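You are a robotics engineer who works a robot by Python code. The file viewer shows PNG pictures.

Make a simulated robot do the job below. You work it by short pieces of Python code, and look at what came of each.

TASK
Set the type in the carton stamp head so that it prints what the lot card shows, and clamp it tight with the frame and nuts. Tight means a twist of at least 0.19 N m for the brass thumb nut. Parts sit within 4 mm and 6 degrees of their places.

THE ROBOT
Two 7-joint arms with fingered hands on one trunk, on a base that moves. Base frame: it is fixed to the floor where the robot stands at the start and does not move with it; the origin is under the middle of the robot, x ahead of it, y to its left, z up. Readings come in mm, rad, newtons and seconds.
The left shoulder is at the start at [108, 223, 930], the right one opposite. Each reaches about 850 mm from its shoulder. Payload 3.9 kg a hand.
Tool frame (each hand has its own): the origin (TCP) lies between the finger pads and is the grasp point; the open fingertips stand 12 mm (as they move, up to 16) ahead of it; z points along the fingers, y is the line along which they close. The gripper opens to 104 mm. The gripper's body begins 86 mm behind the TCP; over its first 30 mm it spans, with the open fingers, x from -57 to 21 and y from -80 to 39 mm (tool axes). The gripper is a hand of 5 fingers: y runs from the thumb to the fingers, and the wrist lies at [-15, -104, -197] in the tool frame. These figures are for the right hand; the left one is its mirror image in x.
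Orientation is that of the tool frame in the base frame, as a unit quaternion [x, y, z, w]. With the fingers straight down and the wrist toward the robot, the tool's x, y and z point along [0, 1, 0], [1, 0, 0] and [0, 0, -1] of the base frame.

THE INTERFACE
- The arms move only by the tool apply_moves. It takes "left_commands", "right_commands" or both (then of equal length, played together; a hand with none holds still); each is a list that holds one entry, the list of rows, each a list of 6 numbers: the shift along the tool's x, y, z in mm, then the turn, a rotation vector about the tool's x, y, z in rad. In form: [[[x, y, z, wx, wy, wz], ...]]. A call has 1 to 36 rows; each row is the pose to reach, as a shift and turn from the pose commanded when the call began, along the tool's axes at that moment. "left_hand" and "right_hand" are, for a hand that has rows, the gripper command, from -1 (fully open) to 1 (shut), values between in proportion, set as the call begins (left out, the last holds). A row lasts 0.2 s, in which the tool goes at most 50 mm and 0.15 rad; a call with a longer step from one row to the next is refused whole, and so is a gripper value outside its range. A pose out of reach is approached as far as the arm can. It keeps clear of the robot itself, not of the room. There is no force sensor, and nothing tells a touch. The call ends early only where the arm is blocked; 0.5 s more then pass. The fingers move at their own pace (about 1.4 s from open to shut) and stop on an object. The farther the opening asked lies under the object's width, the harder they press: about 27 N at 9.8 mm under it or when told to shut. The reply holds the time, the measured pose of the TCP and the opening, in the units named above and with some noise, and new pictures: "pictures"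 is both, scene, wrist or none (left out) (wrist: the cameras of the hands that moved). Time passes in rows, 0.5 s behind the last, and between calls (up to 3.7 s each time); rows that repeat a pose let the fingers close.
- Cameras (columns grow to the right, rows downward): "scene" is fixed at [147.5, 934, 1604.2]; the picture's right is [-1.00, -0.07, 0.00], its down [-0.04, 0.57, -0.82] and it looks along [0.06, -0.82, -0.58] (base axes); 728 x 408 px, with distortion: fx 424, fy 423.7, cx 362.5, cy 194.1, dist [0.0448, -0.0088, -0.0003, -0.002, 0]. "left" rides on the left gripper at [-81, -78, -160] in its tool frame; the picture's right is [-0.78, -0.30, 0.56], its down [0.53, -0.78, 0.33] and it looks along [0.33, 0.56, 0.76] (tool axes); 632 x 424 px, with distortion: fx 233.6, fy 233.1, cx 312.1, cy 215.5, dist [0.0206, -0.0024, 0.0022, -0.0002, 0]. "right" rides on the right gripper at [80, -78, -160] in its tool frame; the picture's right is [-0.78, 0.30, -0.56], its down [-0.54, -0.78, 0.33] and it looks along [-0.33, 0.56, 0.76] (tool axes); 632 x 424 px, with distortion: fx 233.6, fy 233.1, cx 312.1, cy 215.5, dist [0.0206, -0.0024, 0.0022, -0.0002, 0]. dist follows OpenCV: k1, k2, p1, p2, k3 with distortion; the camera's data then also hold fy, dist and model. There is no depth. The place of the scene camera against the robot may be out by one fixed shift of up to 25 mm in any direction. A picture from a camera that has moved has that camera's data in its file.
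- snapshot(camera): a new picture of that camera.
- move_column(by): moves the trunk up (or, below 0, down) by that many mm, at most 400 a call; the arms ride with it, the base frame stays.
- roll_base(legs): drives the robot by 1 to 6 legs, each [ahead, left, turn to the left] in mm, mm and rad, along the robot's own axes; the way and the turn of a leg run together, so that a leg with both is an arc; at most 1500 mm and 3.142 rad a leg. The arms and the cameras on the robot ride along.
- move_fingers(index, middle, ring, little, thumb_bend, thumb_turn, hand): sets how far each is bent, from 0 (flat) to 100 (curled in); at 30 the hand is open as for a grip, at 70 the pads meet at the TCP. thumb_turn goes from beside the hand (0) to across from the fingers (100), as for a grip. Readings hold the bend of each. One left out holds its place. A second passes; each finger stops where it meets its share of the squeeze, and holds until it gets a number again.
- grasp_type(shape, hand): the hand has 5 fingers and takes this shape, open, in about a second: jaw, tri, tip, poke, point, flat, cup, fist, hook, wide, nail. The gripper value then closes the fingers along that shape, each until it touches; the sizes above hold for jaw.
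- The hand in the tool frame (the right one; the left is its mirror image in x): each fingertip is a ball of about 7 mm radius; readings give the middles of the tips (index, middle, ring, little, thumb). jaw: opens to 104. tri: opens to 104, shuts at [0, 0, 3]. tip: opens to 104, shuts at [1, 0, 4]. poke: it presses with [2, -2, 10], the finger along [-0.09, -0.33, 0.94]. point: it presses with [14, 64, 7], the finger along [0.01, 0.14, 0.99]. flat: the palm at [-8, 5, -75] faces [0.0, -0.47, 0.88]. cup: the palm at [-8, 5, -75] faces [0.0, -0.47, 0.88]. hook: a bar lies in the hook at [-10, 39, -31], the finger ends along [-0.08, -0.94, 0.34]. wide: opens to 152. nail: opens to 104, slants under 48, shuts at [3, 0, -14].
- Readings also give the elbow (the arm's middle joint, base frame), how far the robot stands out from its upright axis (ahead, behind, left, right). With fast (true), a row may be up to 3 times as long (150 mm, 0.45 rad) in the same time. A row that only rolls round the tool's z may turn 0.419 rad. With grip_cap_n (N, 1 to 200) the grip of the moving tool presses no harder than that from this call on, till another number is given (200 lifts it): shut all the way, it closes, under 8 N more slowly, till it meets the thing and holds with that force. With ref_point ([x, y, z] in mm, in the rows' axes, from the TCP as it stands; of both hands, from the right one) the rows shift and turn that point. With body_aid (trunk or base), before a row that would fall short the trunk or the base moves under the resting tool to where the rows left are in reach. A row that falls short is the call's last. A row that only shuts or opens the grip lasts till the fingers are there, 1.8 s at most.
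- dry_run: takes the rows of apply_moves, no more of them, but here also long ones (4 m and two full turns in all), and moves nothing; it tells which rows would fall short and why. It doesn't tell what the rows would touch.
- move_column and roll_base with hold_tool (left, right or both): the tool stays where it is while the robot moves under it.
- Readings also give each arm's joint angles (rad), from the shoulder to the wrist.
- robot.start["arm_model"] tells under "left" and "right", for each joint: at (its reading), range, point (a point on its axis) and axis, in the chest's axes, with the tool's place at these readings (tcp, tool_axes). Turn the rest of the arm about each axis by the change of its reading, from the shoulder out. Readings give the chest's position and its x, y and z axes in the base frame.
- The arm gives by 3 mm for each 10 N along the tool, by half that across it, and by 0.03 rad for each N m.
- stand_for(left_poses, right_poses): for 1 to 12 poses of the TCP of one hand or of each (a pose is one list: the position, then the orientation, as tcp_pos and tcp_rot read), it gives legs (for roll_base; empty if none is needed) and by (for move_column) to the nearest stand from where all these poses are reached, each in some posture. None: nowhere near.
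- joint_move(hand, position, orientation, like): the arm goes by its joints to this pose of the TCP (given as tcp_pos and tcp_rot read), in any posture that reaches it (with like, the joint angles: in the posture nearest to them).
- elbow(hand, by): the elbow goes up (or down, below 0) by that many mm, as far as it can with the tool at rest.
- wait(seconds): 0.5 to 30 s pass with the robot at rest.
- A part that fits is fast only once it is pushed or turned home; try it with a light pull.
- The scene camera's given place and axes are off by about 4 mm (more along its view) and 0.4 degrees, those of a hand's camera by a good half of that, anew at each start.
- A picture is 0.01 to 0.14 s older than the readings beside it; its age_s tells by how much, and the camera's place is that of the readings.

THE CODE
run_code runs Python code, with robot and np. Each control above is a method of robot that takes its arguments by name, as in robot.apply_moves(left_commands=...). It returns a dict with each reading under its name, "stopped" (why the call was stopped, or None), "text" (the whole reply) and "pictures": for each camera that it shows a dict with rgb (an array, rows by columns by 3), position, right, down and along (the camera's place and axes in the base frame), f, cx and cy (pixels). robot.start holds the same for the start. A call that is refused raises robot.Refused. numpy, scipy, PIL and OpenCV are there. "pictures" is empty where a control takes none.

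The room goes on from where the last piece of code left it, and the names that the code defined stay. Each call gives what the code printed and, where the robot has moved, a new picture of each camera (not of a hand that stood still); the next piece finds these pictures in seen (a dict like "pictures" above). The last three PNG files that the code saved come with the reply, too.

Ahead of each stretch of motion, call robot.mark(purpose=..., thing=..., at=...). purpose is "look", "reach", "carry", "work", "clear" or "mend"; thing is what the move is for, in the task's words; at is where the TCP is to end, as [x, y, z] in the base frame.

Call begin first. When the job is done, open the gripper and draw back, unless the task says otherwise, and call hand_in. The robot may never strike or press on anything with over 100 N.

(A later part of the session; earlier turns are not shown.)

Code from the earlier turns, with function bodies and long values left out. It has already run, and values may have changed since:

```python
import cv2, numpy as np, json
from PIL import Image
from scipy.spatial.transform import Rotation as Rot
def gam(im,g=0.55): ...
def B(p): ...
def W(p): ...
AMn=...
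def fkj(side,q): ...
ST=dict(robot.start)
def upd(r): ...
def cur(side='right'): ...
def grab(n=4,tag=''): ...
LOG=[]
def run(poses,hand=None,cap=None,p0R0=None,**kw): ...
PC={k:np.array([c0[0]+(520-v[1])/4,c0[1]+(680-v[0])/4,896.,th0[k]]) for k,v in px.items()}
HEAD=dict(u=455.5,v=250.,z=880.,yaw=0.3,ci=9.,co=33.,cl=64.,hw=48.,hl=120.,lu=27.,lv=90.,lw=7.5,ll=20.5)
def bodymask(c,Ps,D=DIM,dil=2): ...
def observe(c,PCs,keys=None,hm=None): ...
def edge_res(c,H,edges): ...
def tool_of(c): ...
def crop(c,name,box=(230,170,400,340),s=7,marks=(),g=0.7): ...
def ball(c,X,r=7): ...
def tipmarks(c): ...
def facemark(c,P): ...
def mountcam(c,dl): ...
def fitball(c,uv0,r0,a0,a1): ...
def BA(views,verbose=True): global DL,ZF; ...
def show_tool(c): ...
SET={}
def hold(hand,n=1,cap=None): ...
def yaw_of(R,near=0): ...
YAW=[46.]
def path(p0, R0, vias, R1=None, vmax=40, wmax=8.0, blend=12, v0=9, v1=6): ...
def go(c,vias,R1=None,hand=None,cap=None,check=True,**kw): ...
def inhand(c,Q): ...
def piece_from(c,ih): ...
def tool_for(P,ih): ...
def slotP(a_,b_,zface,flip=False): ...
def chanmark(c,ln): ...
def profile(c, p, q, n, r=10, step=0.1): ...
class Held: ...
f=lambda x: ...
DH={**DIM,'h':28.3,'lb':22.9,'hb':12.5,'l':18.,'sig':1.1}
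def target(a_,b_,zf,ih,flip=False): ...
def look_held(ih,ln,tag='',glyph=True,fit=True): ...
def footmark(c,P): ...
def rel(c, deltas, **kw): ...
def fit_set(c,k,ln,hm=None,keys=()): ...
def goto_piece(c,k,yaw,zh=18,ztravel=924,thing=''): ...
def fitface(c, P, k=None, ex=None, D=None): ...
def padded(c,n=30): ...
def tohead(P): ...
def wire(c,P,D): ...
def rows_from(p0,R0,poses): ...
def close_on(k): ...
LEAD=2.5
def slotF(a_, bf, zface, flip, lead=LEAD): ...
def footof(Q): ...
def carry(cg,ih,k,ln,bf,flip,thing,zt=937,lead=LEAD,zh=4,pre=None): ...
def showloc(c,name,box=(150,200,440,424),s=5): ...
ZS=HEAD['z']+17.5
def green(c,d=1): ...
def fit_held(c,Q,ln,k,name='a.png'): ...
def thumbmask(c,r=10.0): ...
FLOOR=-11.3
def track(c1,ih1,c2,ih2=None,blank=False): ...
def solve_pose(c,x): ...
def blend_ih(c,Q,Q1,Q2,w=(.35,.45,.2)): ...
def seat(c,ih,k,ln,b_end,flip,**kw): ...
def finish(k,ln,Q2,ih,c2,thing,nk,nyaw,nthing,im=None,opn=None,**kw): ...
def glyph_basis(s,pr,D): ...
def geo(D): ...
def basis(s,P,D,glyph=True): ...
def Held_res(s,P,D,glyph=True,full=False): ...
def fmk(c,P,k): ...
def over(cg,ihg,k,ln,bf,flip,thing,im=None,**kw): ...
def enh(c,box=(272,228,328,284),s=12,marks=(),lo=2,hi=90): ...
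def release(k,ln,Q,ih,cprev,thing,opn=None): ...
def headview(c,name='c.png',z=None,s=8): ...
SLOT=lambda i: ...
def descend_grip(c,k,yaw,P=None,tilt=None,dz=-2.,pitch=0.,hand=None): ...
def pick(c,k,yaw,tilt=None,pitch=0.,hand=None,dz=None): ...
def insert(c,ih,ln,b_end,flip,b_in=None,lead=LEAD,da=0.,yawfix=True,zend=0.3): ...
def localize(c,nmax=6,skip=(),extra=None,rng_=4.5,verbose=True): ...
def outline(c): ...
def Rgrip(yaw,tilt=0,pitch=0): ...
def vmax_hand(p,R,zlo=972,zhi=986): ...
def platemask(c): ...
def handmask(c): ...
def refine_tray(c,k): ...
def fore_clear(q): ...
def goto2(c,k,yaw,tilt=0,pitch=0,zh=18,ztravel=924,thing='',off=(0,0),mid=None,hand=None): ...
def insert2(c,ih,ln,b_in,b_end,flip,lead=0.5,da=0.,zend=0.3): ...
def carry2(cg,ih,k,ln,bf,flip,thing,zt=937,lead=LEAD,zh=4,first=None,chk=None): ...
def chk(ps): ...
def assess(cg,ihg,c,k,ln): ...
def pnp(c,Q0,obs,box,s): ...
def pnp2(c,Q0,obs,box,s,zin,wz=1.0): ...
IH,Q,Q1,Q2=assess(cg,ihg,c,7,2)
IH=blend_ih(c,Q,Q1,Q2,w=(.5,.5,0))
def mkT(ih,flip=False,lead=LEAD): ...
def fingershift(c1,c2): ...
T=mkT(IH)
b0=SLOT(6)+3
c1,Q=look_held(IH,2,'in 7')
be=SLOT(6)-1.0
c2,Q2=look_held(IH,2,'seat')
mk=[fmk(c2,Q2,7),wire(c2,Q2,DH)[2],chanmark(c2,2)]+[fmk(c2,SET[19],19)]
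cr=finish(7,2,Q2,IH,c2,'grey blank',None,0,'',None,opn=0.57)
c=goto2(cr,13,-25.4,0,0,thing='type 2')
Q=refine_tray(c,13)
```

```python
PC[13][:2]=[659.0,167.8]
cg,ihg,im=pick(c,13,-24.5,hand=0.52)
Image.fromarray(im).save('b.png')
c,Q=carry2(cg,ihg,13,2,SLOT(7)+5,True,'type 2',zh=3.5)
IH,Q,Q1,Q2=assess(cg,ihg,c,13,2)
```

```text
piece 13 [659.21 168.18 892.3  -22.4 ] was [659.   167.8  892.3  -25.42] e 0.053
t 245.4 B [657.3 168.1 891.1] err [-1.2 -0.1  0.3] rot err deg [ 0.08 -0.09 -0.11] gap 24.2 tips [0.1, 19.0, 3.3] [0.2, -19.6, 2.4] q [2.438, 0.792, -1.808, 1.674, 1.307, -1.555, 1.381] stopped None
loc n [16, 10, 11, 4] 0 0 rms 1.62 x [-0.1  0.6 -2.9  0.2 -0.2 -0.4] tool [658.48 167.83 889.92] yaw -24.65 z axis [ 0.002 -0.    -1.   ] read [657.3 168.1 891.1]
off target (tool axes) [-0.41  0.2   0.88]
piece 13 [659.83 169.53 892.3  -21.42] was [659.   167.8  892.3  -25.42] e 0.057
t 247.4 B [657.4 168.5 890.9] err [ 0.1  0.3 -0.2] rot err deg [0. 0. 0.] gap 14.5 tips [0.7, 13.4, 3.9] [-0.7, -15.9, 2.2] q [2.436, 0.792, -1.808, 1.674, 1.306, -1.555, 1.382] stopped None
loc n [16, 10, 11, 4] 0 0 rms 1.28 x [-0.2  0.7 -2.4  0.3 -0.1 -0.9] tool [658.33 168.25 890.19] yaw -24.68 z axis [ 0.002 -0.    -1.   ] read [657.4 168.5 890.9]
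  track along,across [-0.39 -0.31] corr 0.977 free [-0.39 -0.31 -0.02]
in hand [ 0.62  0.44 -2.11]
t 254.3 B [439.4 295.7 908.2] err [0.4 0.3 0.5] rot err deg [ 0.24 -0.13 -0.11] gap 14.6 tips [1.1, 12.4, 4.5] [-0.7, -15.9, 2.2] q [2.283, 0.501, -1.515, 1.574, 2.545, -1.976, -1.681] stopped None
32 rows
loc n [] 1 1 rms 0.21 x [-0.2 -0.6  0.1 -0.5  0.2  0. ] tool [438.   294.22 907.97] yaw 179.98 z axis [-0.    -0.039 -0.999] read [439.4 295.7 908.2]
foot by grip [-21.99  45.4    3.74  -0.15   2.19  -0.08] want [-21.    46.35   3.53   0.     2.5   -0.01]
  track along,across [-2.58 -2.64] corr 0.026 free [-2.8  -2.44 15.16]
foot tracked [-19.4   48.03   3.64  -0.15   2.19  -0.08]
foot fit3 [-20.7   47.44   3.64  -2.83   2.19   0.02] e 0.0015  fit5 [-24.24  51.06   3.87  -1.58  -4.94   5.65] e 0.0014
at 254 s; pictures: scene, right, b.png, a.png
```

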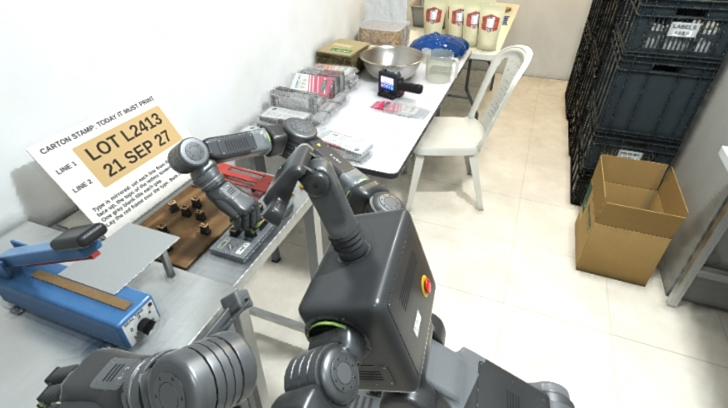

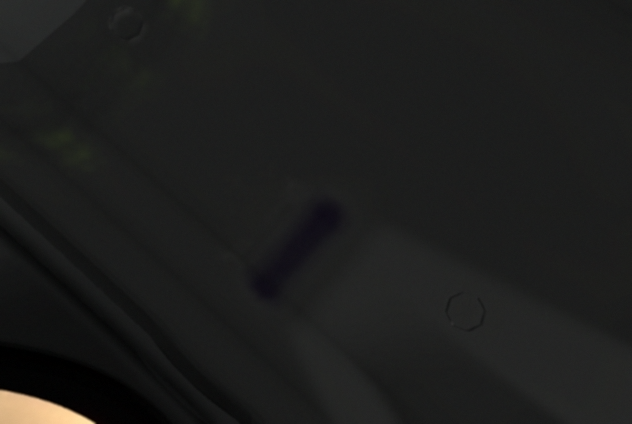

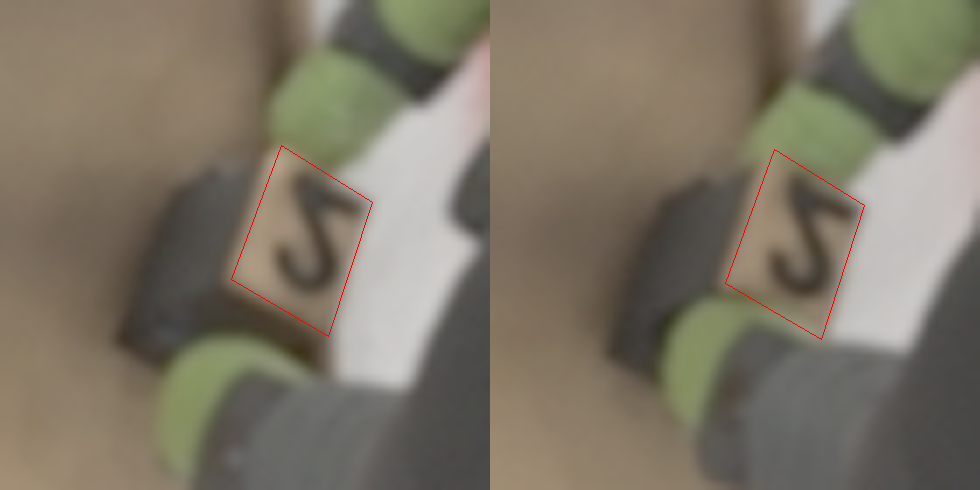

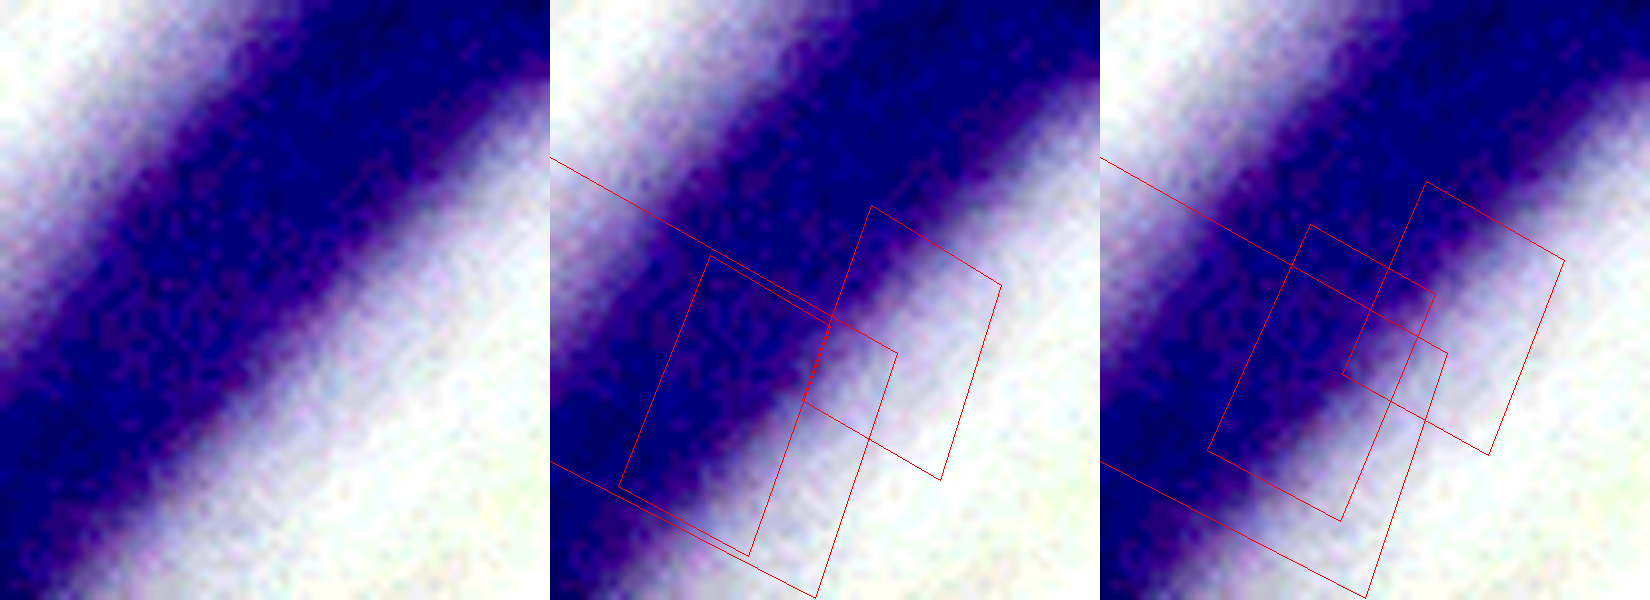

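```python
q=np.array(ST['right_joint angles']); print('now',fore_clear(q),ST.get('right_elbow'), [k for k in ST])
for L in LOG:
    y=yaw_of(L['R'],100)
    if y>140: print(round(L['t']),B(L['p']).round(),round(y),L['r']['right_joint angles'],fore_clear(L['r']['right_joint angles']))
```

```text
now 15.6 [420.4, -90.4, 1034.5] ['stopped', 'text', 'time_s', 'left_tcp_pos', 'left_tcp_rot', 'left_finger_gap', 'left_shape', 'left_bend', 'left_fingertips', 'left_joint angles', 'left_elbow', 'right_tcp_pos', 'right_tcp_rot', 'right_finger_gap', 'right_shape', 'right_bend', 'right_fingertips', 'right_joint angles', 'right_elbow', 'trunk travel left (down, up)', 'robot x, y, heading', 'stands out', 'chest position', 'chest axes', 'pictures', 'arm_model', "left joints allow a turn about the tool's z of", "right joints allow a turn about the tool's z of"]
36 [439. 198. 910.] 180 [2.601, 0.71, -1.963, 1.676, 2.632, -1.97, -2.016] 45.3
38 [440. 190. 897.] 181 [2.578, 0.738, -1.96, 1.71, 2.59, -1.957, -2.025] 46.4
39 [440. 190. 897.] 181 [2.578, 0.738, -1.96, 1.71, 2.59, -1.957, -2.023] 46.2
104 [437. 237. 910.] 180 [2.429, 0.648, -1.738, 1.656, 2.59, -1.967, -1.857] 31.6
106 [437. 231. 895.] 180 [2.396, 0.67, -1.737, 1.682, 2.567, -1.953, -1.866] 32.6
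107 [437. 233. 894.] 180 [2.396, 0.668, -1.737, 1.681, 2.567, -1.953, -1.864] 32.4
144 [481. 251. 908.] 180 [2.564, 0.476, -2.061, 1.414, 2.707, -1.972, -2.122] 53.7
146 [482. 244. 894.] 180 [2.536, 0.494, -2.058, 1.435, 2.679, -1.963, -2.131] 54.6
147 [482. 244. 894.] 180 [2.536, 0.494, -2.059, 1.433, 2.679, -1.963, -2.131] 54.6
173 [482. 279. 910.] 180 [2.471, 0.463, -1.848, 1.419, 2.606, -1.972, -1.976] 42.0
175 [481. 274. 896.] 180 [2.445, 0.49, -1.845, 1.452, 2.587, -1.946, -1.972] 42.0
176 [481. 274. 896.] 180 [2.445, 0.49, -1.845, 1.454, 2.587, -1.946, -1.972] 42.0
197 [610. 182. 910.] 150 [2.457, 0.489, -2.103, 0.883, 2.578, -1.99, -2.073] 50.2
198 [608. 182. 892.] 149 [2.44, 0.524, -2.094, 0.953, 2.559, -1.927, -2.049] 49.0
200 [608. 182. 892.] 149 [2.44, 0.524, -2.094, 0.953, 2.559, -1.927, -2.049] 49.0
254 [439. 296. 908.] 180 [2.283, 0.501, -1.515, 1.574, 2.545, -1.976, -1.681] 15.6
at 254 s; pictures: none, as the robot has not moved
```

```python
cp=np.array(ST['chest position']); cR=np.array(ST['chest axes']).T; print(cp,cR.round(3)); print(AMn['right']['rg'].T)
def nulltrace(q0,sgn,n=30,st=0.05):
    q=q0.copy(); p0,R0,_,_=fkj('right',q); prev=None; out=[]
    for i in range(n):
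        p,R,J,Ps=fkj('right',q); N=np.linalg.svd(J)[2][-1]
        if prev is None: N*=sgn*np.sign(N[2])
        else: N*=np.sign(N@prev)
        prev=N; q=q+st*N
        for _ in range(4):
            p,R,J,Ps=fkj('right',q); q=q+np.linalg.pinv(J)@np.r_[p0-p,200*Rot.from_matrix(R0@R.T).as_rotvec()]
        rg=AMn['right']['rg']; out.append((q.copy(),cp+cR@Ps[3],fore_clear(q),((q>rg[:,0])&(q<rg[:,1])).all()))
    return out
for sgn in (1,-1):
    for o in nulltrace(q,sgn)[1::3]: print(sgn,o[0].round(2),o[1].round(),o[2],o[3])
```

```text
[184.3 329.3 942. ] [[ 0.92   0.191  0.342]
 [-0.18   0.982 -0.065]
 [-0.348 -0.001  0.937]]
[[-1.152 -0.401 -2.566  0.035 -2.862 -2.007 -3.002]
 [ 2.967  2.566  2.566  2.513  2.862  2.007  3.002]]
1 [ 2.24  0.5  -1.45  1.57  2.52 -2.   -1.64] [ 426.  -87. 1023.] 12.5 True
1 [ 2.16  0.49 -1.34  1.57  2.48 -2.04 -1.58] [ 434.  -85. 1005.] 7.6 False
1 [ 2.09  0.47 -1.24  1.57  2.45 -2.09 -1.52] [441. -82. 987.] 3.4 False
1 [ 2.03  0.44 -1.14  1.57  2.41 -2.13 -1.45] [448. -76. 969.] 2.4 False
1 [ 1.96  0.41 -1.04  1.57  2.38 -2.18 -1.39] [454. -69. 951.] 5.7 False
1 [ 1.9   0.38 -0.95  1.57  2.35 -2.23 -1.33] [461. -59. 933.] 9.2 False
1 [ 1.84  0.33 -0.85  1.57  2.33 -2.29 -1.26] [467. -48. 916.] 12.4 False
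1 [ 1.79  0.28 -0.76  1.57  2.3  -2.34 -1.19] [472. -34. 900.] 15.3 False
1 [ 1.74  0.23 -0.67  1.57  2.29 -2.4  -1.11] [477. -19. 885.] 18.0 False
1 [ 1.7   0.17 -0.58  1.57  2.27 -2.46 -1.04] [481.  -2. 872.] 20.3 False
-1 [ 2.33  0.5  -1.58  1.57  2.57 -1.95 -1.72] [ 417.  -86. 1047.] 19.4 True
-1 [ 2.4   0.5  -1.69  1.57  2.61 -1.92 -1.78] [ 409.  -84. 1065.] 25.5 True
-1 [ 2.47  0.49 -1.79  1.57  2.66 -1.88 -1.85] [ 402.  -79. 1082.] 31.8 True
-1 [ 2.54  0.47 -1.89  1.57  2.7  -1.85 -1.91] [ 394.  -73. 1099.] 38.2 True
-1 [ 2.61  0.45 -1.99  1.57  2.75 -1.82 -1.98] [ 387.  -65. 1116.] 44.5 True
-1 [ 2.68  0.42 -2.09  1.57  2.8  -1.8  -2.05] [ 380.  -55. 1132.] 50.8 True
-1 [ 2.74  0.38 -2.18  1.57  2.85 -1.77 -2.12] [ 373.  -43. 1147.] 56.9 True
-1 [ 2.8   0.34 -2.28  1.57  2.9  -1.75 -2.19] [ 366.  -30. 1161.] 62.8 False
-1 [ 2.85  0.29 -2.37  1.57  2.96 -1.74 -2.26] [ 359.  -15. 1175.] 68.5 False
-1 [ 2.9   0.24 -2.46  1.57  3.02 -1.73 -2.34] [ 353.    3. 1186.] 73.9 False
at 254 s; pictures: none, as the robot has not moved
```

```python
robot.mark(purpose='look',thing='type 2',at=list(map(float,cur()[0])))
r=upd(robot.elbow(hand='right',by=70)); print(r['stopped'],B(cur()[0]).round(1),r['right_joint angles'],fore_clear(r['right_joint angles']),r['right_elbow'])
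c,Q=look_held(ihg,2,'over 13'); print(footof(Q).round(2))
IH,Q,Q1,Q2=assess(cg,ihg,c,13,2)
Image.fromarray(gam(c['rgb'],.7)).resize((1264,848),Image.BICUBIC).save('b.png')
```

```text
None [439.1 295.8 908.7] [2.571, 0.456, -1.951, 1.573, 2.723, -1.829, -1.957] 42.7 [389.0, -70.2, 1109.8]
loc n [] 7 1 rms 0.59 x [ 2.2  0.3  0.2  0.4 -1.2  0.2] tool [439.72 296.08 908.5 ] yaw -179.95 z axis [ 0.    -0.037 -0.999] read [439.1 295.8 908.7]
[-20.24  47.28   4.26  -0.08   2.1   -0.12]
  track along,across [-0.16 -0.61] corr 0.920 free [-0.18 -0.6   1.55]
foot tracked [-20.07  47.89   4.24  -0.08   2.1   -0.12]
foot fit3 [-19.13  47.78   4.24   4.74   2.08  -0.3 ] e 0.0596  fit5 [-18.67  47.81   4.26   3.17   1.89  -2.41] e 0.0572
at 256 s; pictures: scene, a.png, b.png
```

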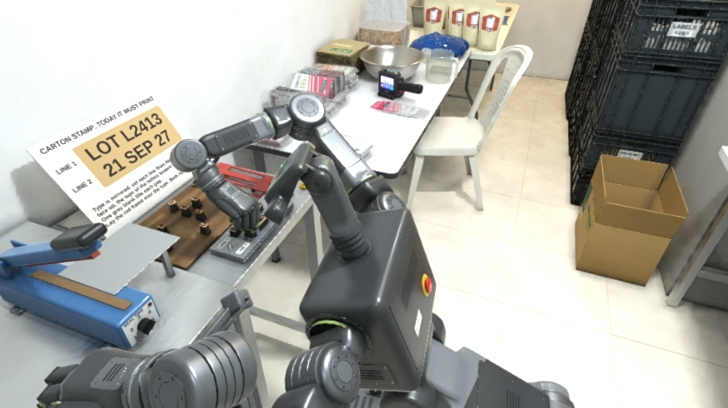

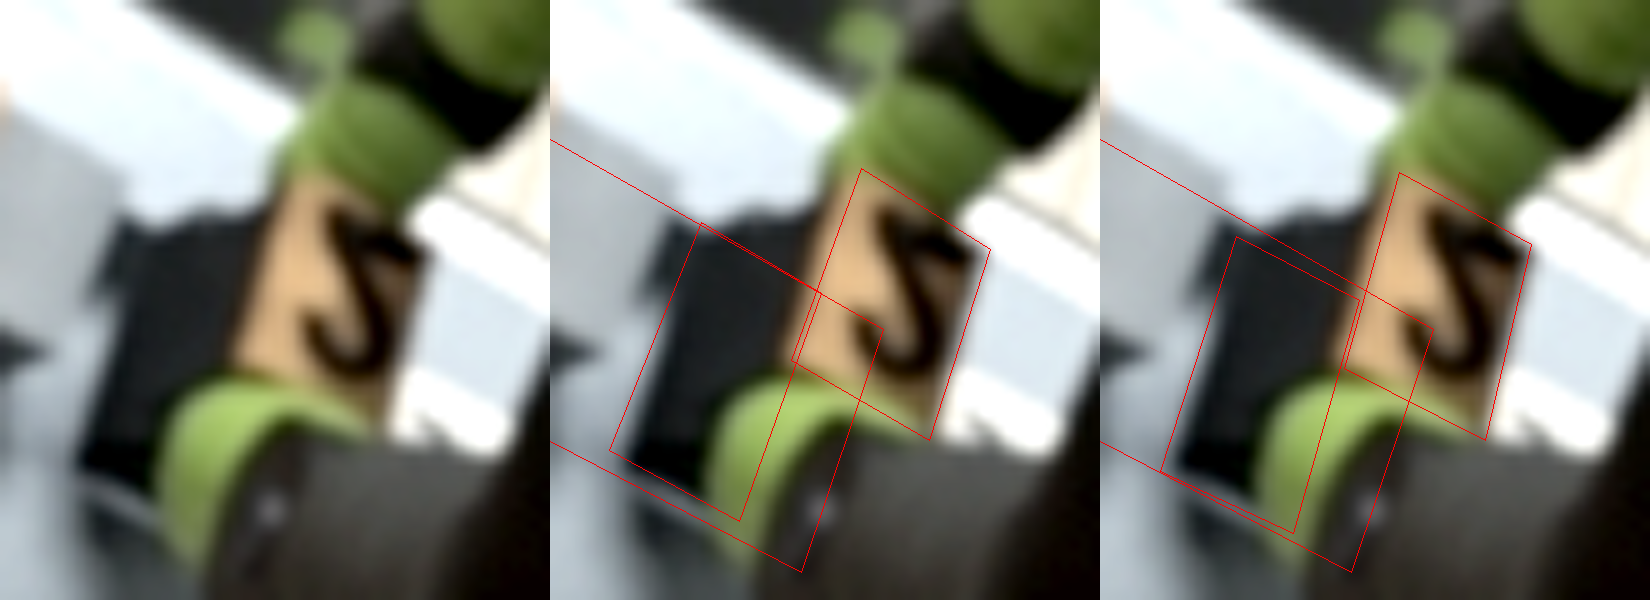

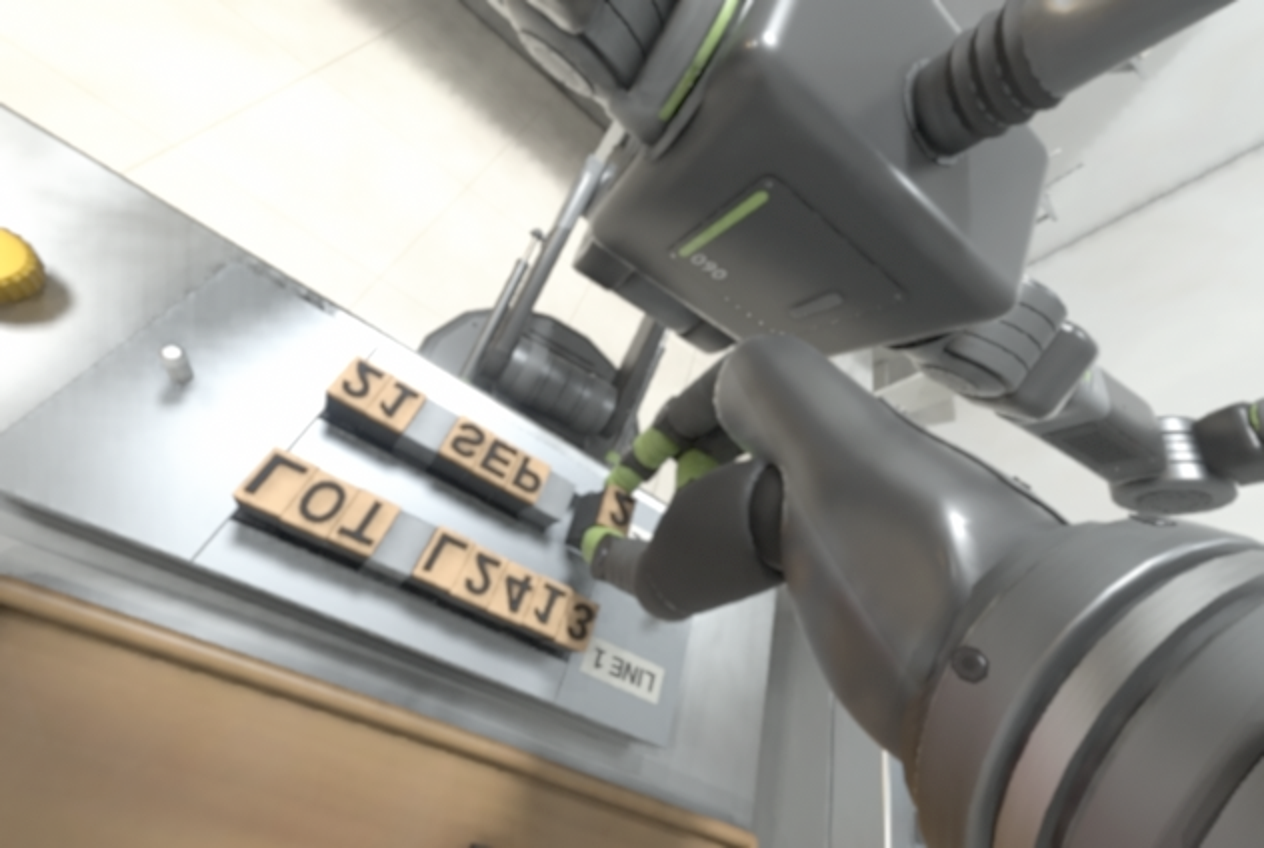

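```python
Qn=Q.copy(); Qn[0]+=0.85; Qn[3]+=3.0; print(footof(Qn).round(2)); IH=inhand(c,Qn)
T=mkT(IH,True); b0=SLOT(7)+4
robot.mark(purpose='carry',thing='type 2',at=list(map(float,T(-21,SLOT(7),FLOOR)[0])))
run([T(-21,b0+1,3),T(-21,b0,1.5),T(-21,b0,0.3),T(-21,b0,-3.2)],p0R0=(c['tp'],c['tR'])); YAW[0]=177.
c1,Q=look_held(IH,2,'in 13'); print('foot by grip',footof(Q).round(2),'finger shift',fingershift(c,c1)); track(c,IH,c1)
mk=[fmk(c1,Q,13),wire(c1,Q,DH)[2],chanmark(c1,2)]+[fmk(c1,SET[7],7)]
Image.fromarray(np.hstack([enh(c1,box=(265,225,330,285),s=12,marks=m,hi=98) for m in ([],mk)])).save('a.png')
```

```text
[-19.17  47.89   4.24   2.92   2.09  -0.23]
t 256.8 B [438.2 292.6 900.7] err [ 0.2 -1.1 -0.4] rot err deg [-0.33 -0.18  0.09] gap 12.9 tips [1.1, 12.4, 4.5] [-0.5, -15.4, 2.9] q [2.564, 0.475, -1.958, 1.597, 2.716, -1.798, -1.915] stopped None
loc n [] 9 3 rms 0.49 x [ 1.8 -0.3  0.2 -0.1 -1.1  0.4] tool [438.61 293.1  900.87] yaw 177.22 z axis [-0.001 -0.049 -0.999] read [438.2 292.6 900.7]
foot by grip [-20.33  44.58  -3.37   0.09   2.77  -0.15] finger shift [array([-0.91, -0.09]), array([0.11, 0.61])]
  track along,across [-0.67  0.6 ] corr 0.946 free [-0.69  0.62 -3.26]
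at 257 s; pictures: scene, right, a.png
```

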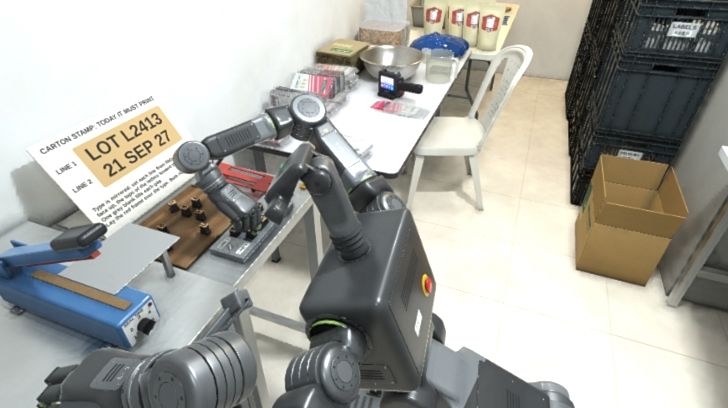

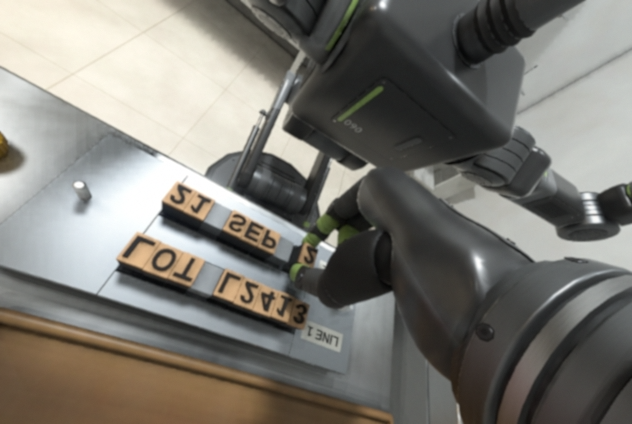

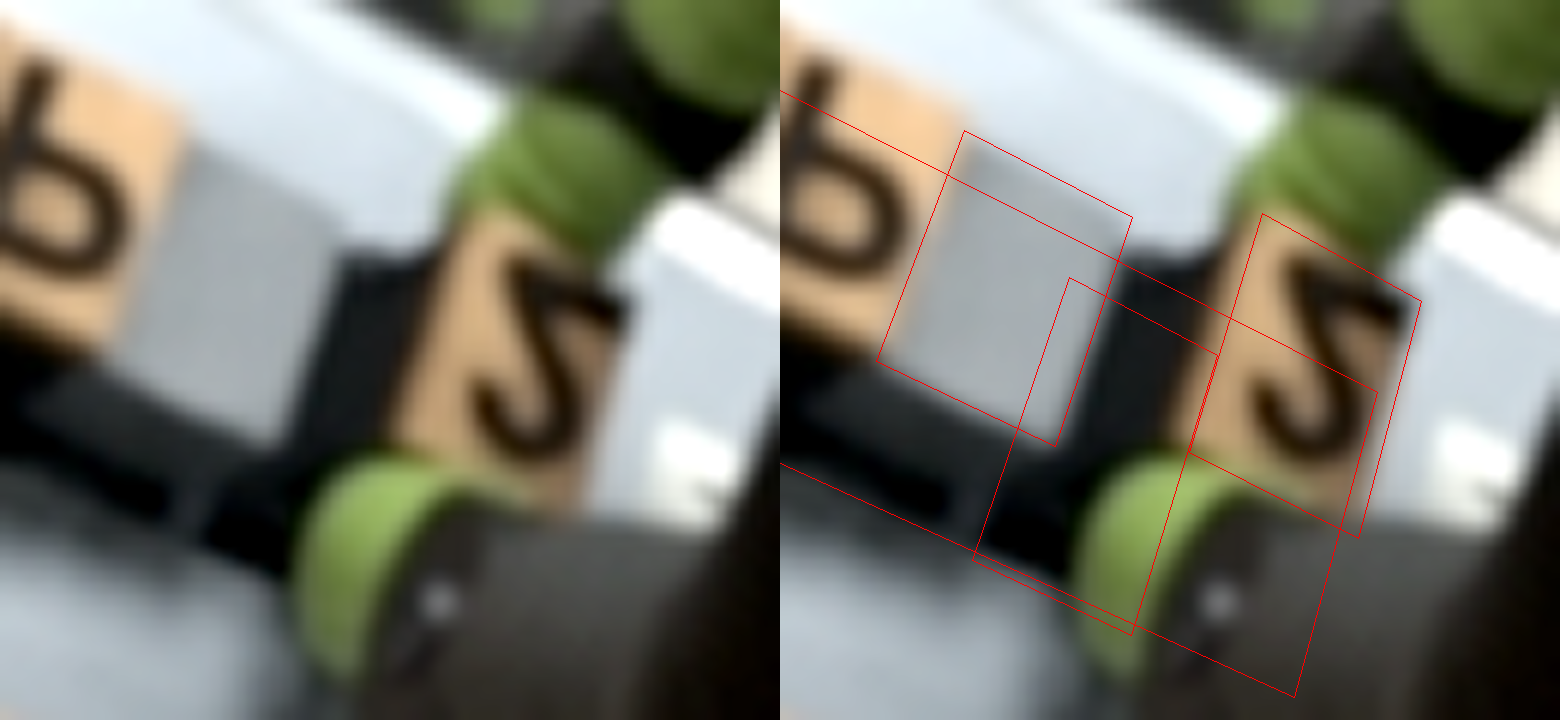

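```python
IH2,_=track(c,IH,c1); Qn=piece_from(c1,IH2); Qn[3]-=2; Qn[0]-=0.4; print(footof(Qn).round(2)); IH2=inhand(c1,Qn)
T=mkT(IH2,True); b0=footof(Qn)[1]; be=SLOT(7)-1.3
run([T(-21,b0,-7),T(-21,b0,FLOOR+1.3),T(-21,(b0+be)/2,FLOOR+1.3),T(-21,be,FLOOR+1.3),T(-21,be,FLOOR+0.3)],p0R0=(c1['tp'],c1['tR'])); YAW[0]=179.
c2,Q2=look_held(IH2,2,'seat'); print('foot by grip',footof(Q2).round(2),'want',be,'finger shift',fingershift(c1,c2)); track(c1,IH2,c2)
mk=[fmk(c2,Q2,13),wire(c2,Q2,DH)[2],chanmark(c2,2)]+[fmk(c2,SET[7],7)]
Image.fromarray(np.hstack([enh(c2,box=(265,225,330,285),s=12,marks=m,hi=98) for m in ([],mk)])).save('a.png')
```

```text
track along,across [-0.67  0.6 ] corr 0.946 free [-0.69  0.62 -3.26]
[-20.11  43.98  -3.34  -1.91   2.78  -0.05]
t 258.0 B [437.1 290.4 894.7] err [-0.7  1.4  1.5] rot err deg [ 0.24 -0.13 -0.1 ] gap 12.9 tips [0.8, 11.9, 3.8] [-0.5, -15.4, 2.9] q [2.548, 0.489, -1.95, 1.616, 2.697, -1.798, -1.939] stopped None
loc n [] 9 3 rms 0.33 x [ 0.9  0.2 -0.   0.1 -0.6 -0.6] tool [437.76 290.14 894.36] yaw 179.08 z axis [ 0.    -0.038 -0.999] read [437.1 290.4 894.7]
foot by grip [-20.92  41.34  -9.87  -0.05   2.16  -0.14] want 40.05000000000001 finger shift [array([0.01, 0.07]), array([-0.02,  0.41])]
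  track along,across [-0.34  0.2 ] corr 0.987 free [-0.35  0.18  0.79]
at 258 s; pictures: scene, right, a.png
```

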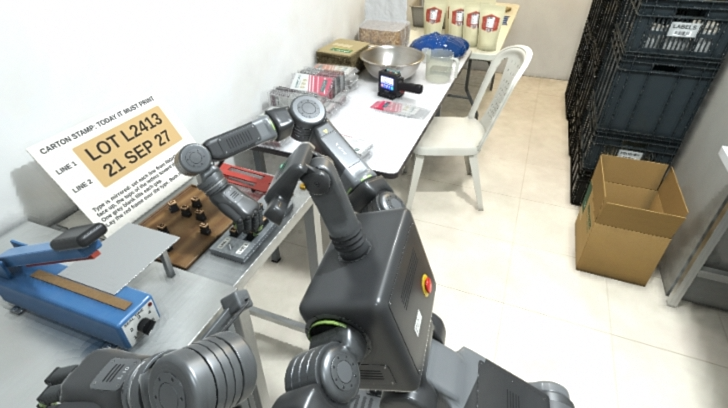

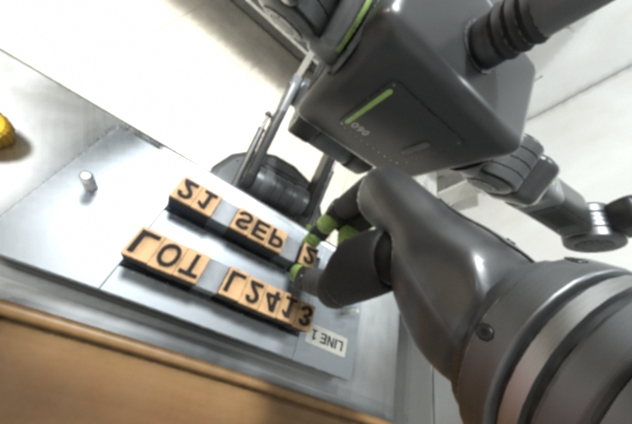

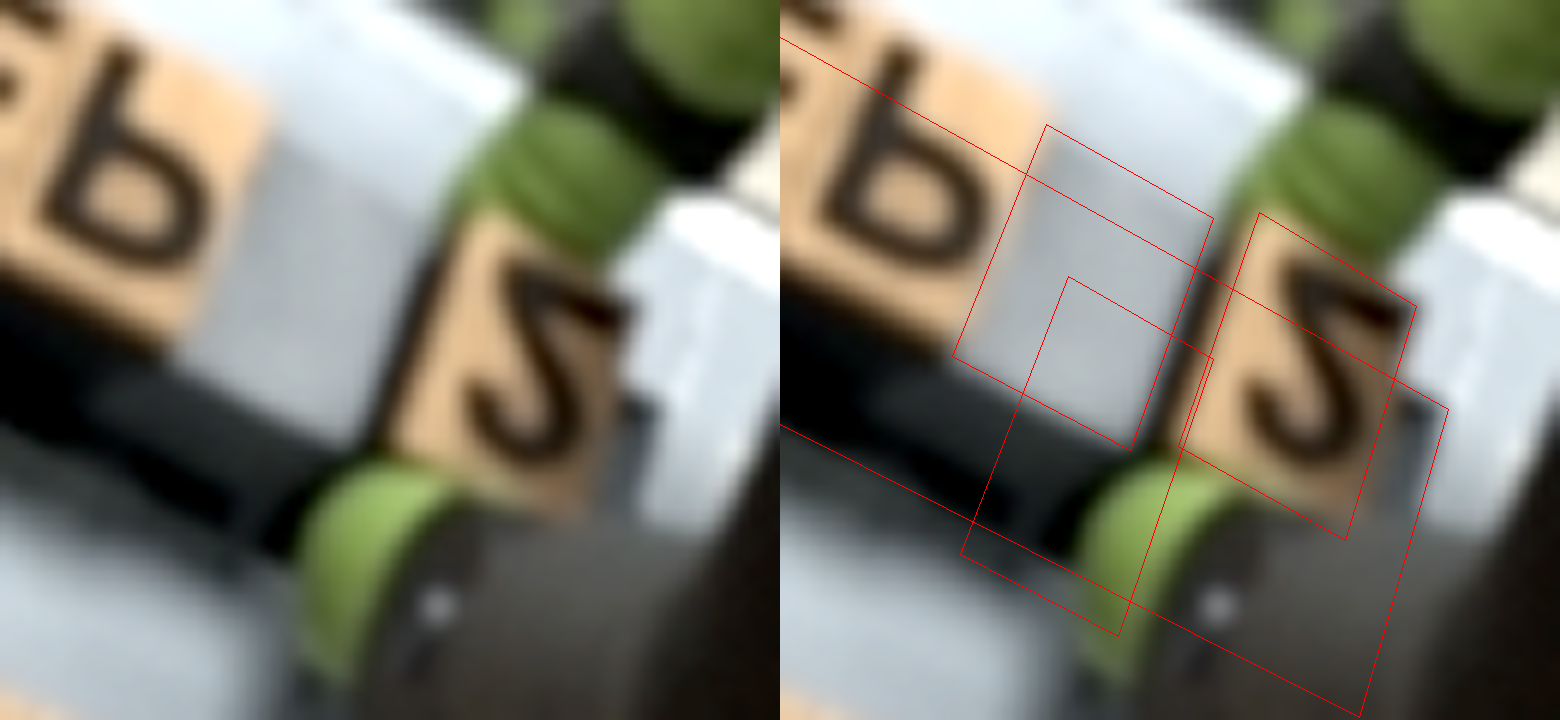

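```python
cr=finish(13,2,Q2,IH2,c2,'type 2',None,0,'',None,opn=0.55)
headview(cr,'c.png')
print(tohead(SET[13]))
```

```text
t 259.6 B [437.  288.9 892.3] err [-0.  -1.5 -2.4] rot err deg [-0.12  0.23  0.16] gap 22.9 tips [0.2, 18.9, 4.2] [0.1, -20.2, 2.7] q [2.545, 0.489, -1.951, 1.618, 2.695, -1.798, -1.939] stopped None
loc n [] 9 3 rms 0.31 x [ 0.4  0.5 -0.5  0.  -0.3 -0.7] tool [437.34 289.03 893.06] yaw 179.12 z axis [-0.004 -0.042 -0.999] read [437.  288.9 892.3]
  track along,across [ 0.61 -2.79] corr 0.945 free [ 0.61 -2.78 -0.16]
settled: by letter [-21.61  45.13]  by face [-21.9   44.18] 2.6
[-21.607  45.126]
at 260 s; pictures: scene, right, a.png, c.png
```

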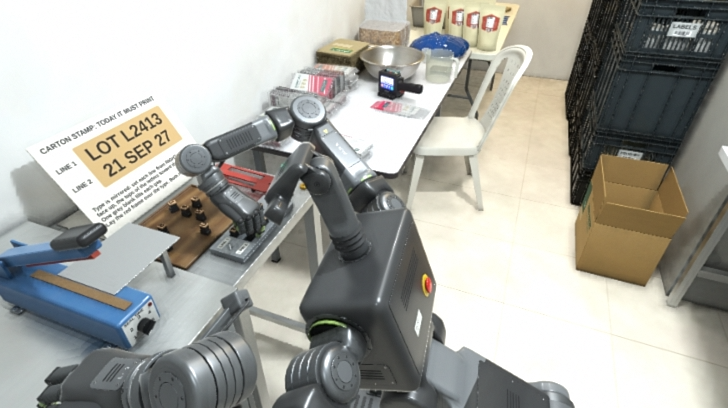

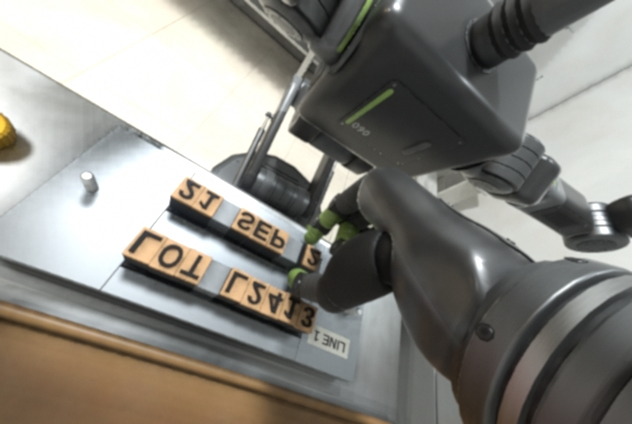

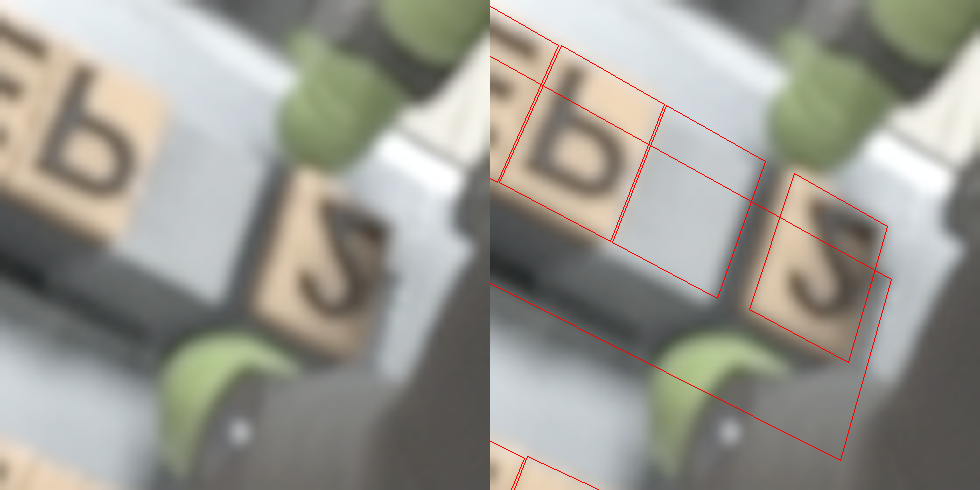

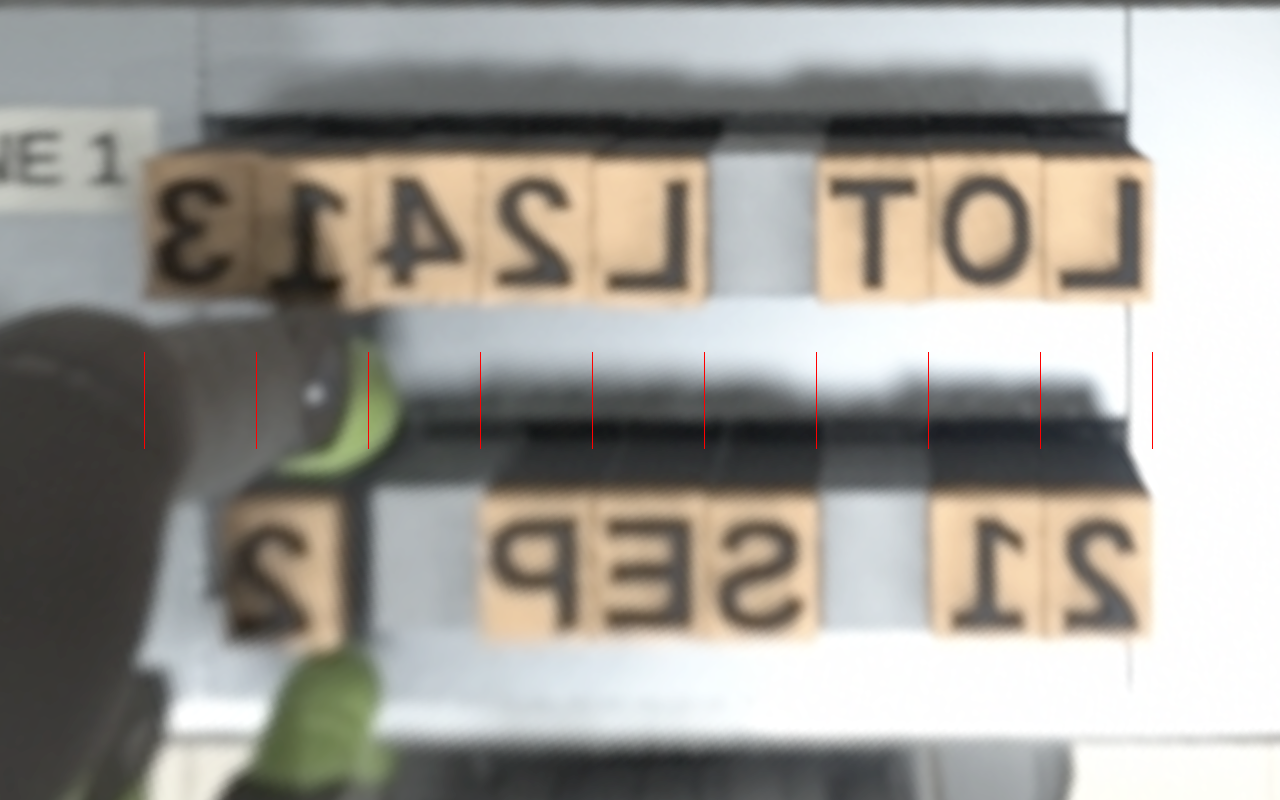

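```python
robot.mark(purpose='mend',thing='type 2',at=list(map(float,cr['tp']+W([0,-1,1]))))
rel(cr,[(0.2,3.0,1.0)])
ca=localize(grab(4,'re 13'),nmax=5)
hold(1,1,cap=10)
cg=localize(grab(4,'re 13 grip'),nmax=5)
P0=slotP(-21.3,44.9,ZS,True); ihg,_=track(cr,inhand(cr,P0),cg,inhand(cg,P0)); print(ihg[0].round(2),footof(piece_from(cg,ihg)).round(2))
Q=piece_from(cg,ihg); mk=[fmk(cg,Q,13),wire(cg,Q,DH)[2],chanmark(cg,2)]+[fmk(cg,SET[7],7)]
Image.fromarray(np.hstack([enh(cg,box=(265,225,330,285),s=12,marks=m,hi=98) for m in ([],mk)])).save('a.png')
```

```text
t 260.2 B [436.2 291.6 894.7] err [-1.3 -0.5  0.6] rot err deg [-0.03 -0.03  0.07] gap 22.4 tips [0.2, 18.9, 4.2] [0.1, -20.2, 2.7] q [2.545, 0.48, -1.948, 1.611, 2.698, -1.798, -1.936] stopped None
loc n [] 9 3 rms 0.55 x [ 1.8 -0.2  1.2  0.2 -1.   0.2] tool [437.57 292.21 893.94] yaw 179.08 z axis [-0.003 -0.042 -0.999] read [436.2 291.6 894.7]
t 261.5 B [436.8 291.3 894.5] err [ 0.5 -0.3 -0.2] rot err deg [ 0.09 -0.07 -0.16] gap 11.7 tips [1.6, 13.4, 3.4] [0.6, -14.9, 3.5] q [2.545, 0.48, -1.948, 1.611, 2.697, -1.798, -1.936] stopped None
loc n [] 9 3 rms 0.53 x [ 1.7 -0.2  1.3  0.1 -1.   0.2] tool [438.06 291.93 893.84] yaw 179.07 z axis [-0.002 -0.042 -0.999] read [436.8 291.3 894.5]
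  track along,across [0.78 0.11] corr 0.969 free [0.78 0.09 0.77]
[ 0.02  0.55 -1.24] [-22.08  44.79 -11.3    0.    -0.     0.  ]
at 262 s; pictures: scene, right, a.png
```

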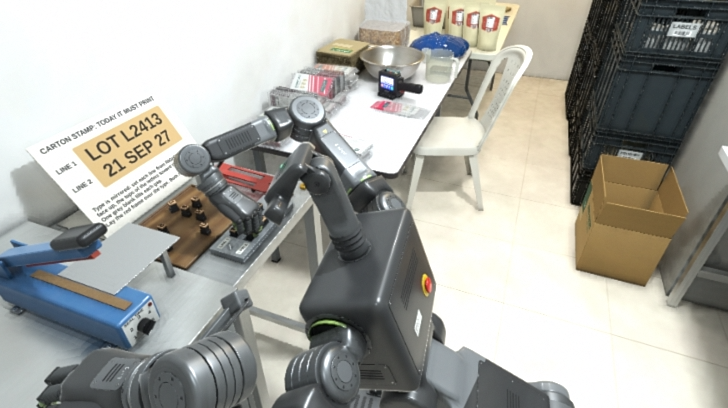

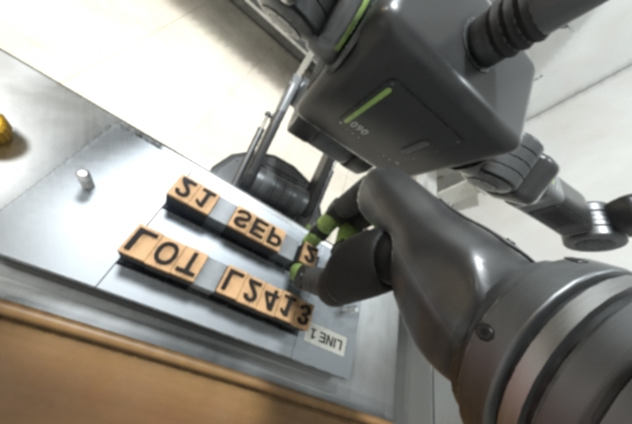

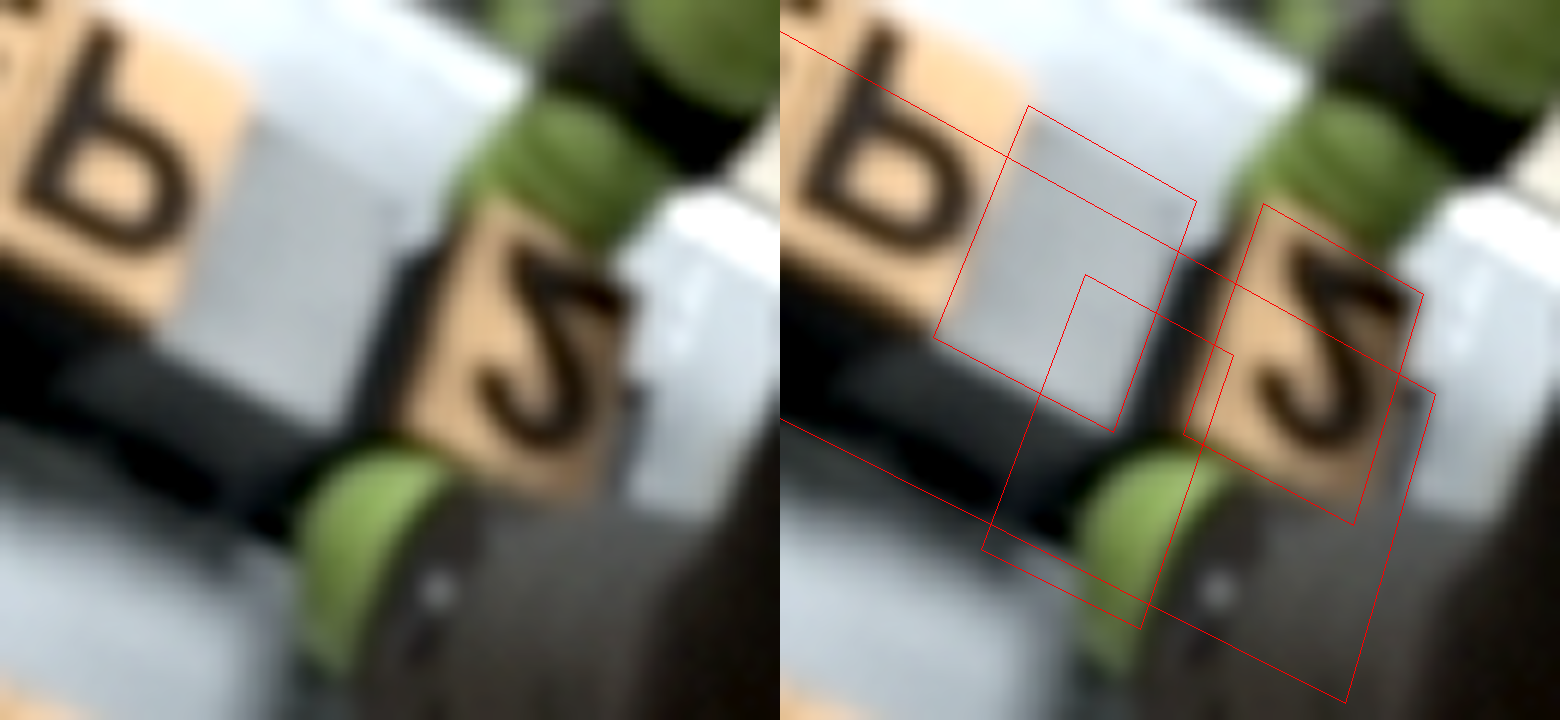

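```python
rel(cg,[(0.8,0,2.2),(0.9,-2.4,2.2),(0.9,-4.6,2.2),(0.9,-4.6,0.4)])
c2,Q2=look_held(ihg,2,'seat'); print('foot by grip',footof(Q2).round(2),'finger shift',fingershift(cg,c2)); ih2,_=track(cg,ihg,c2); Q2=piece_from(c2,ih2); print(footof(Q2).round(2))
mk=[fmk(c2,Q2,13),wire(c2,Q2,DH)[2],chanmark(c2,2)]+[fmk(c2,SET[7],7)]
Image.fromarray(np.hstack([enh(c2,box=(265,225,330,285),s=12,marks=m,hi=98) for m in ([],mk)])).save('a.png')
```

```text
t 262.7 B [438.  287.7 894.4] err [-0.9  0.4  0.2] rot err deg [-0.19  0.05  0.13] gap 12.4 tips [-0.3, 13.0, 3.7] [0.7, -15.0, 2.6] q [2.56, 0.487, -1.965, 1.613, 2.704, -1.803, -1.95] stopped None
loc n [] 9 3 rms 0.43 x [ 1.3 -0.4  0.7 -0.  -0.8 -0.7] tool [438.66 287.66 895.03] yaw 179.11 z axis [-0.004 -0.041 -0.999] read [438.  287.7 894.4]
foot by grip [-21.56  40.53 -10.11   0.04  -0.04   0.1 ] finger shift [array([-0.32, -0.19]), array([ 0.05, -0.47])]
  track along,across [ 0.69 -0.22] corr 0.987 free [ 0.69 -0.21 -0.28]
[-22.24  40.75 -10.11   0.04  -0.04   0.1 ]
at 263 s; pictures: scene, right, a.png
```

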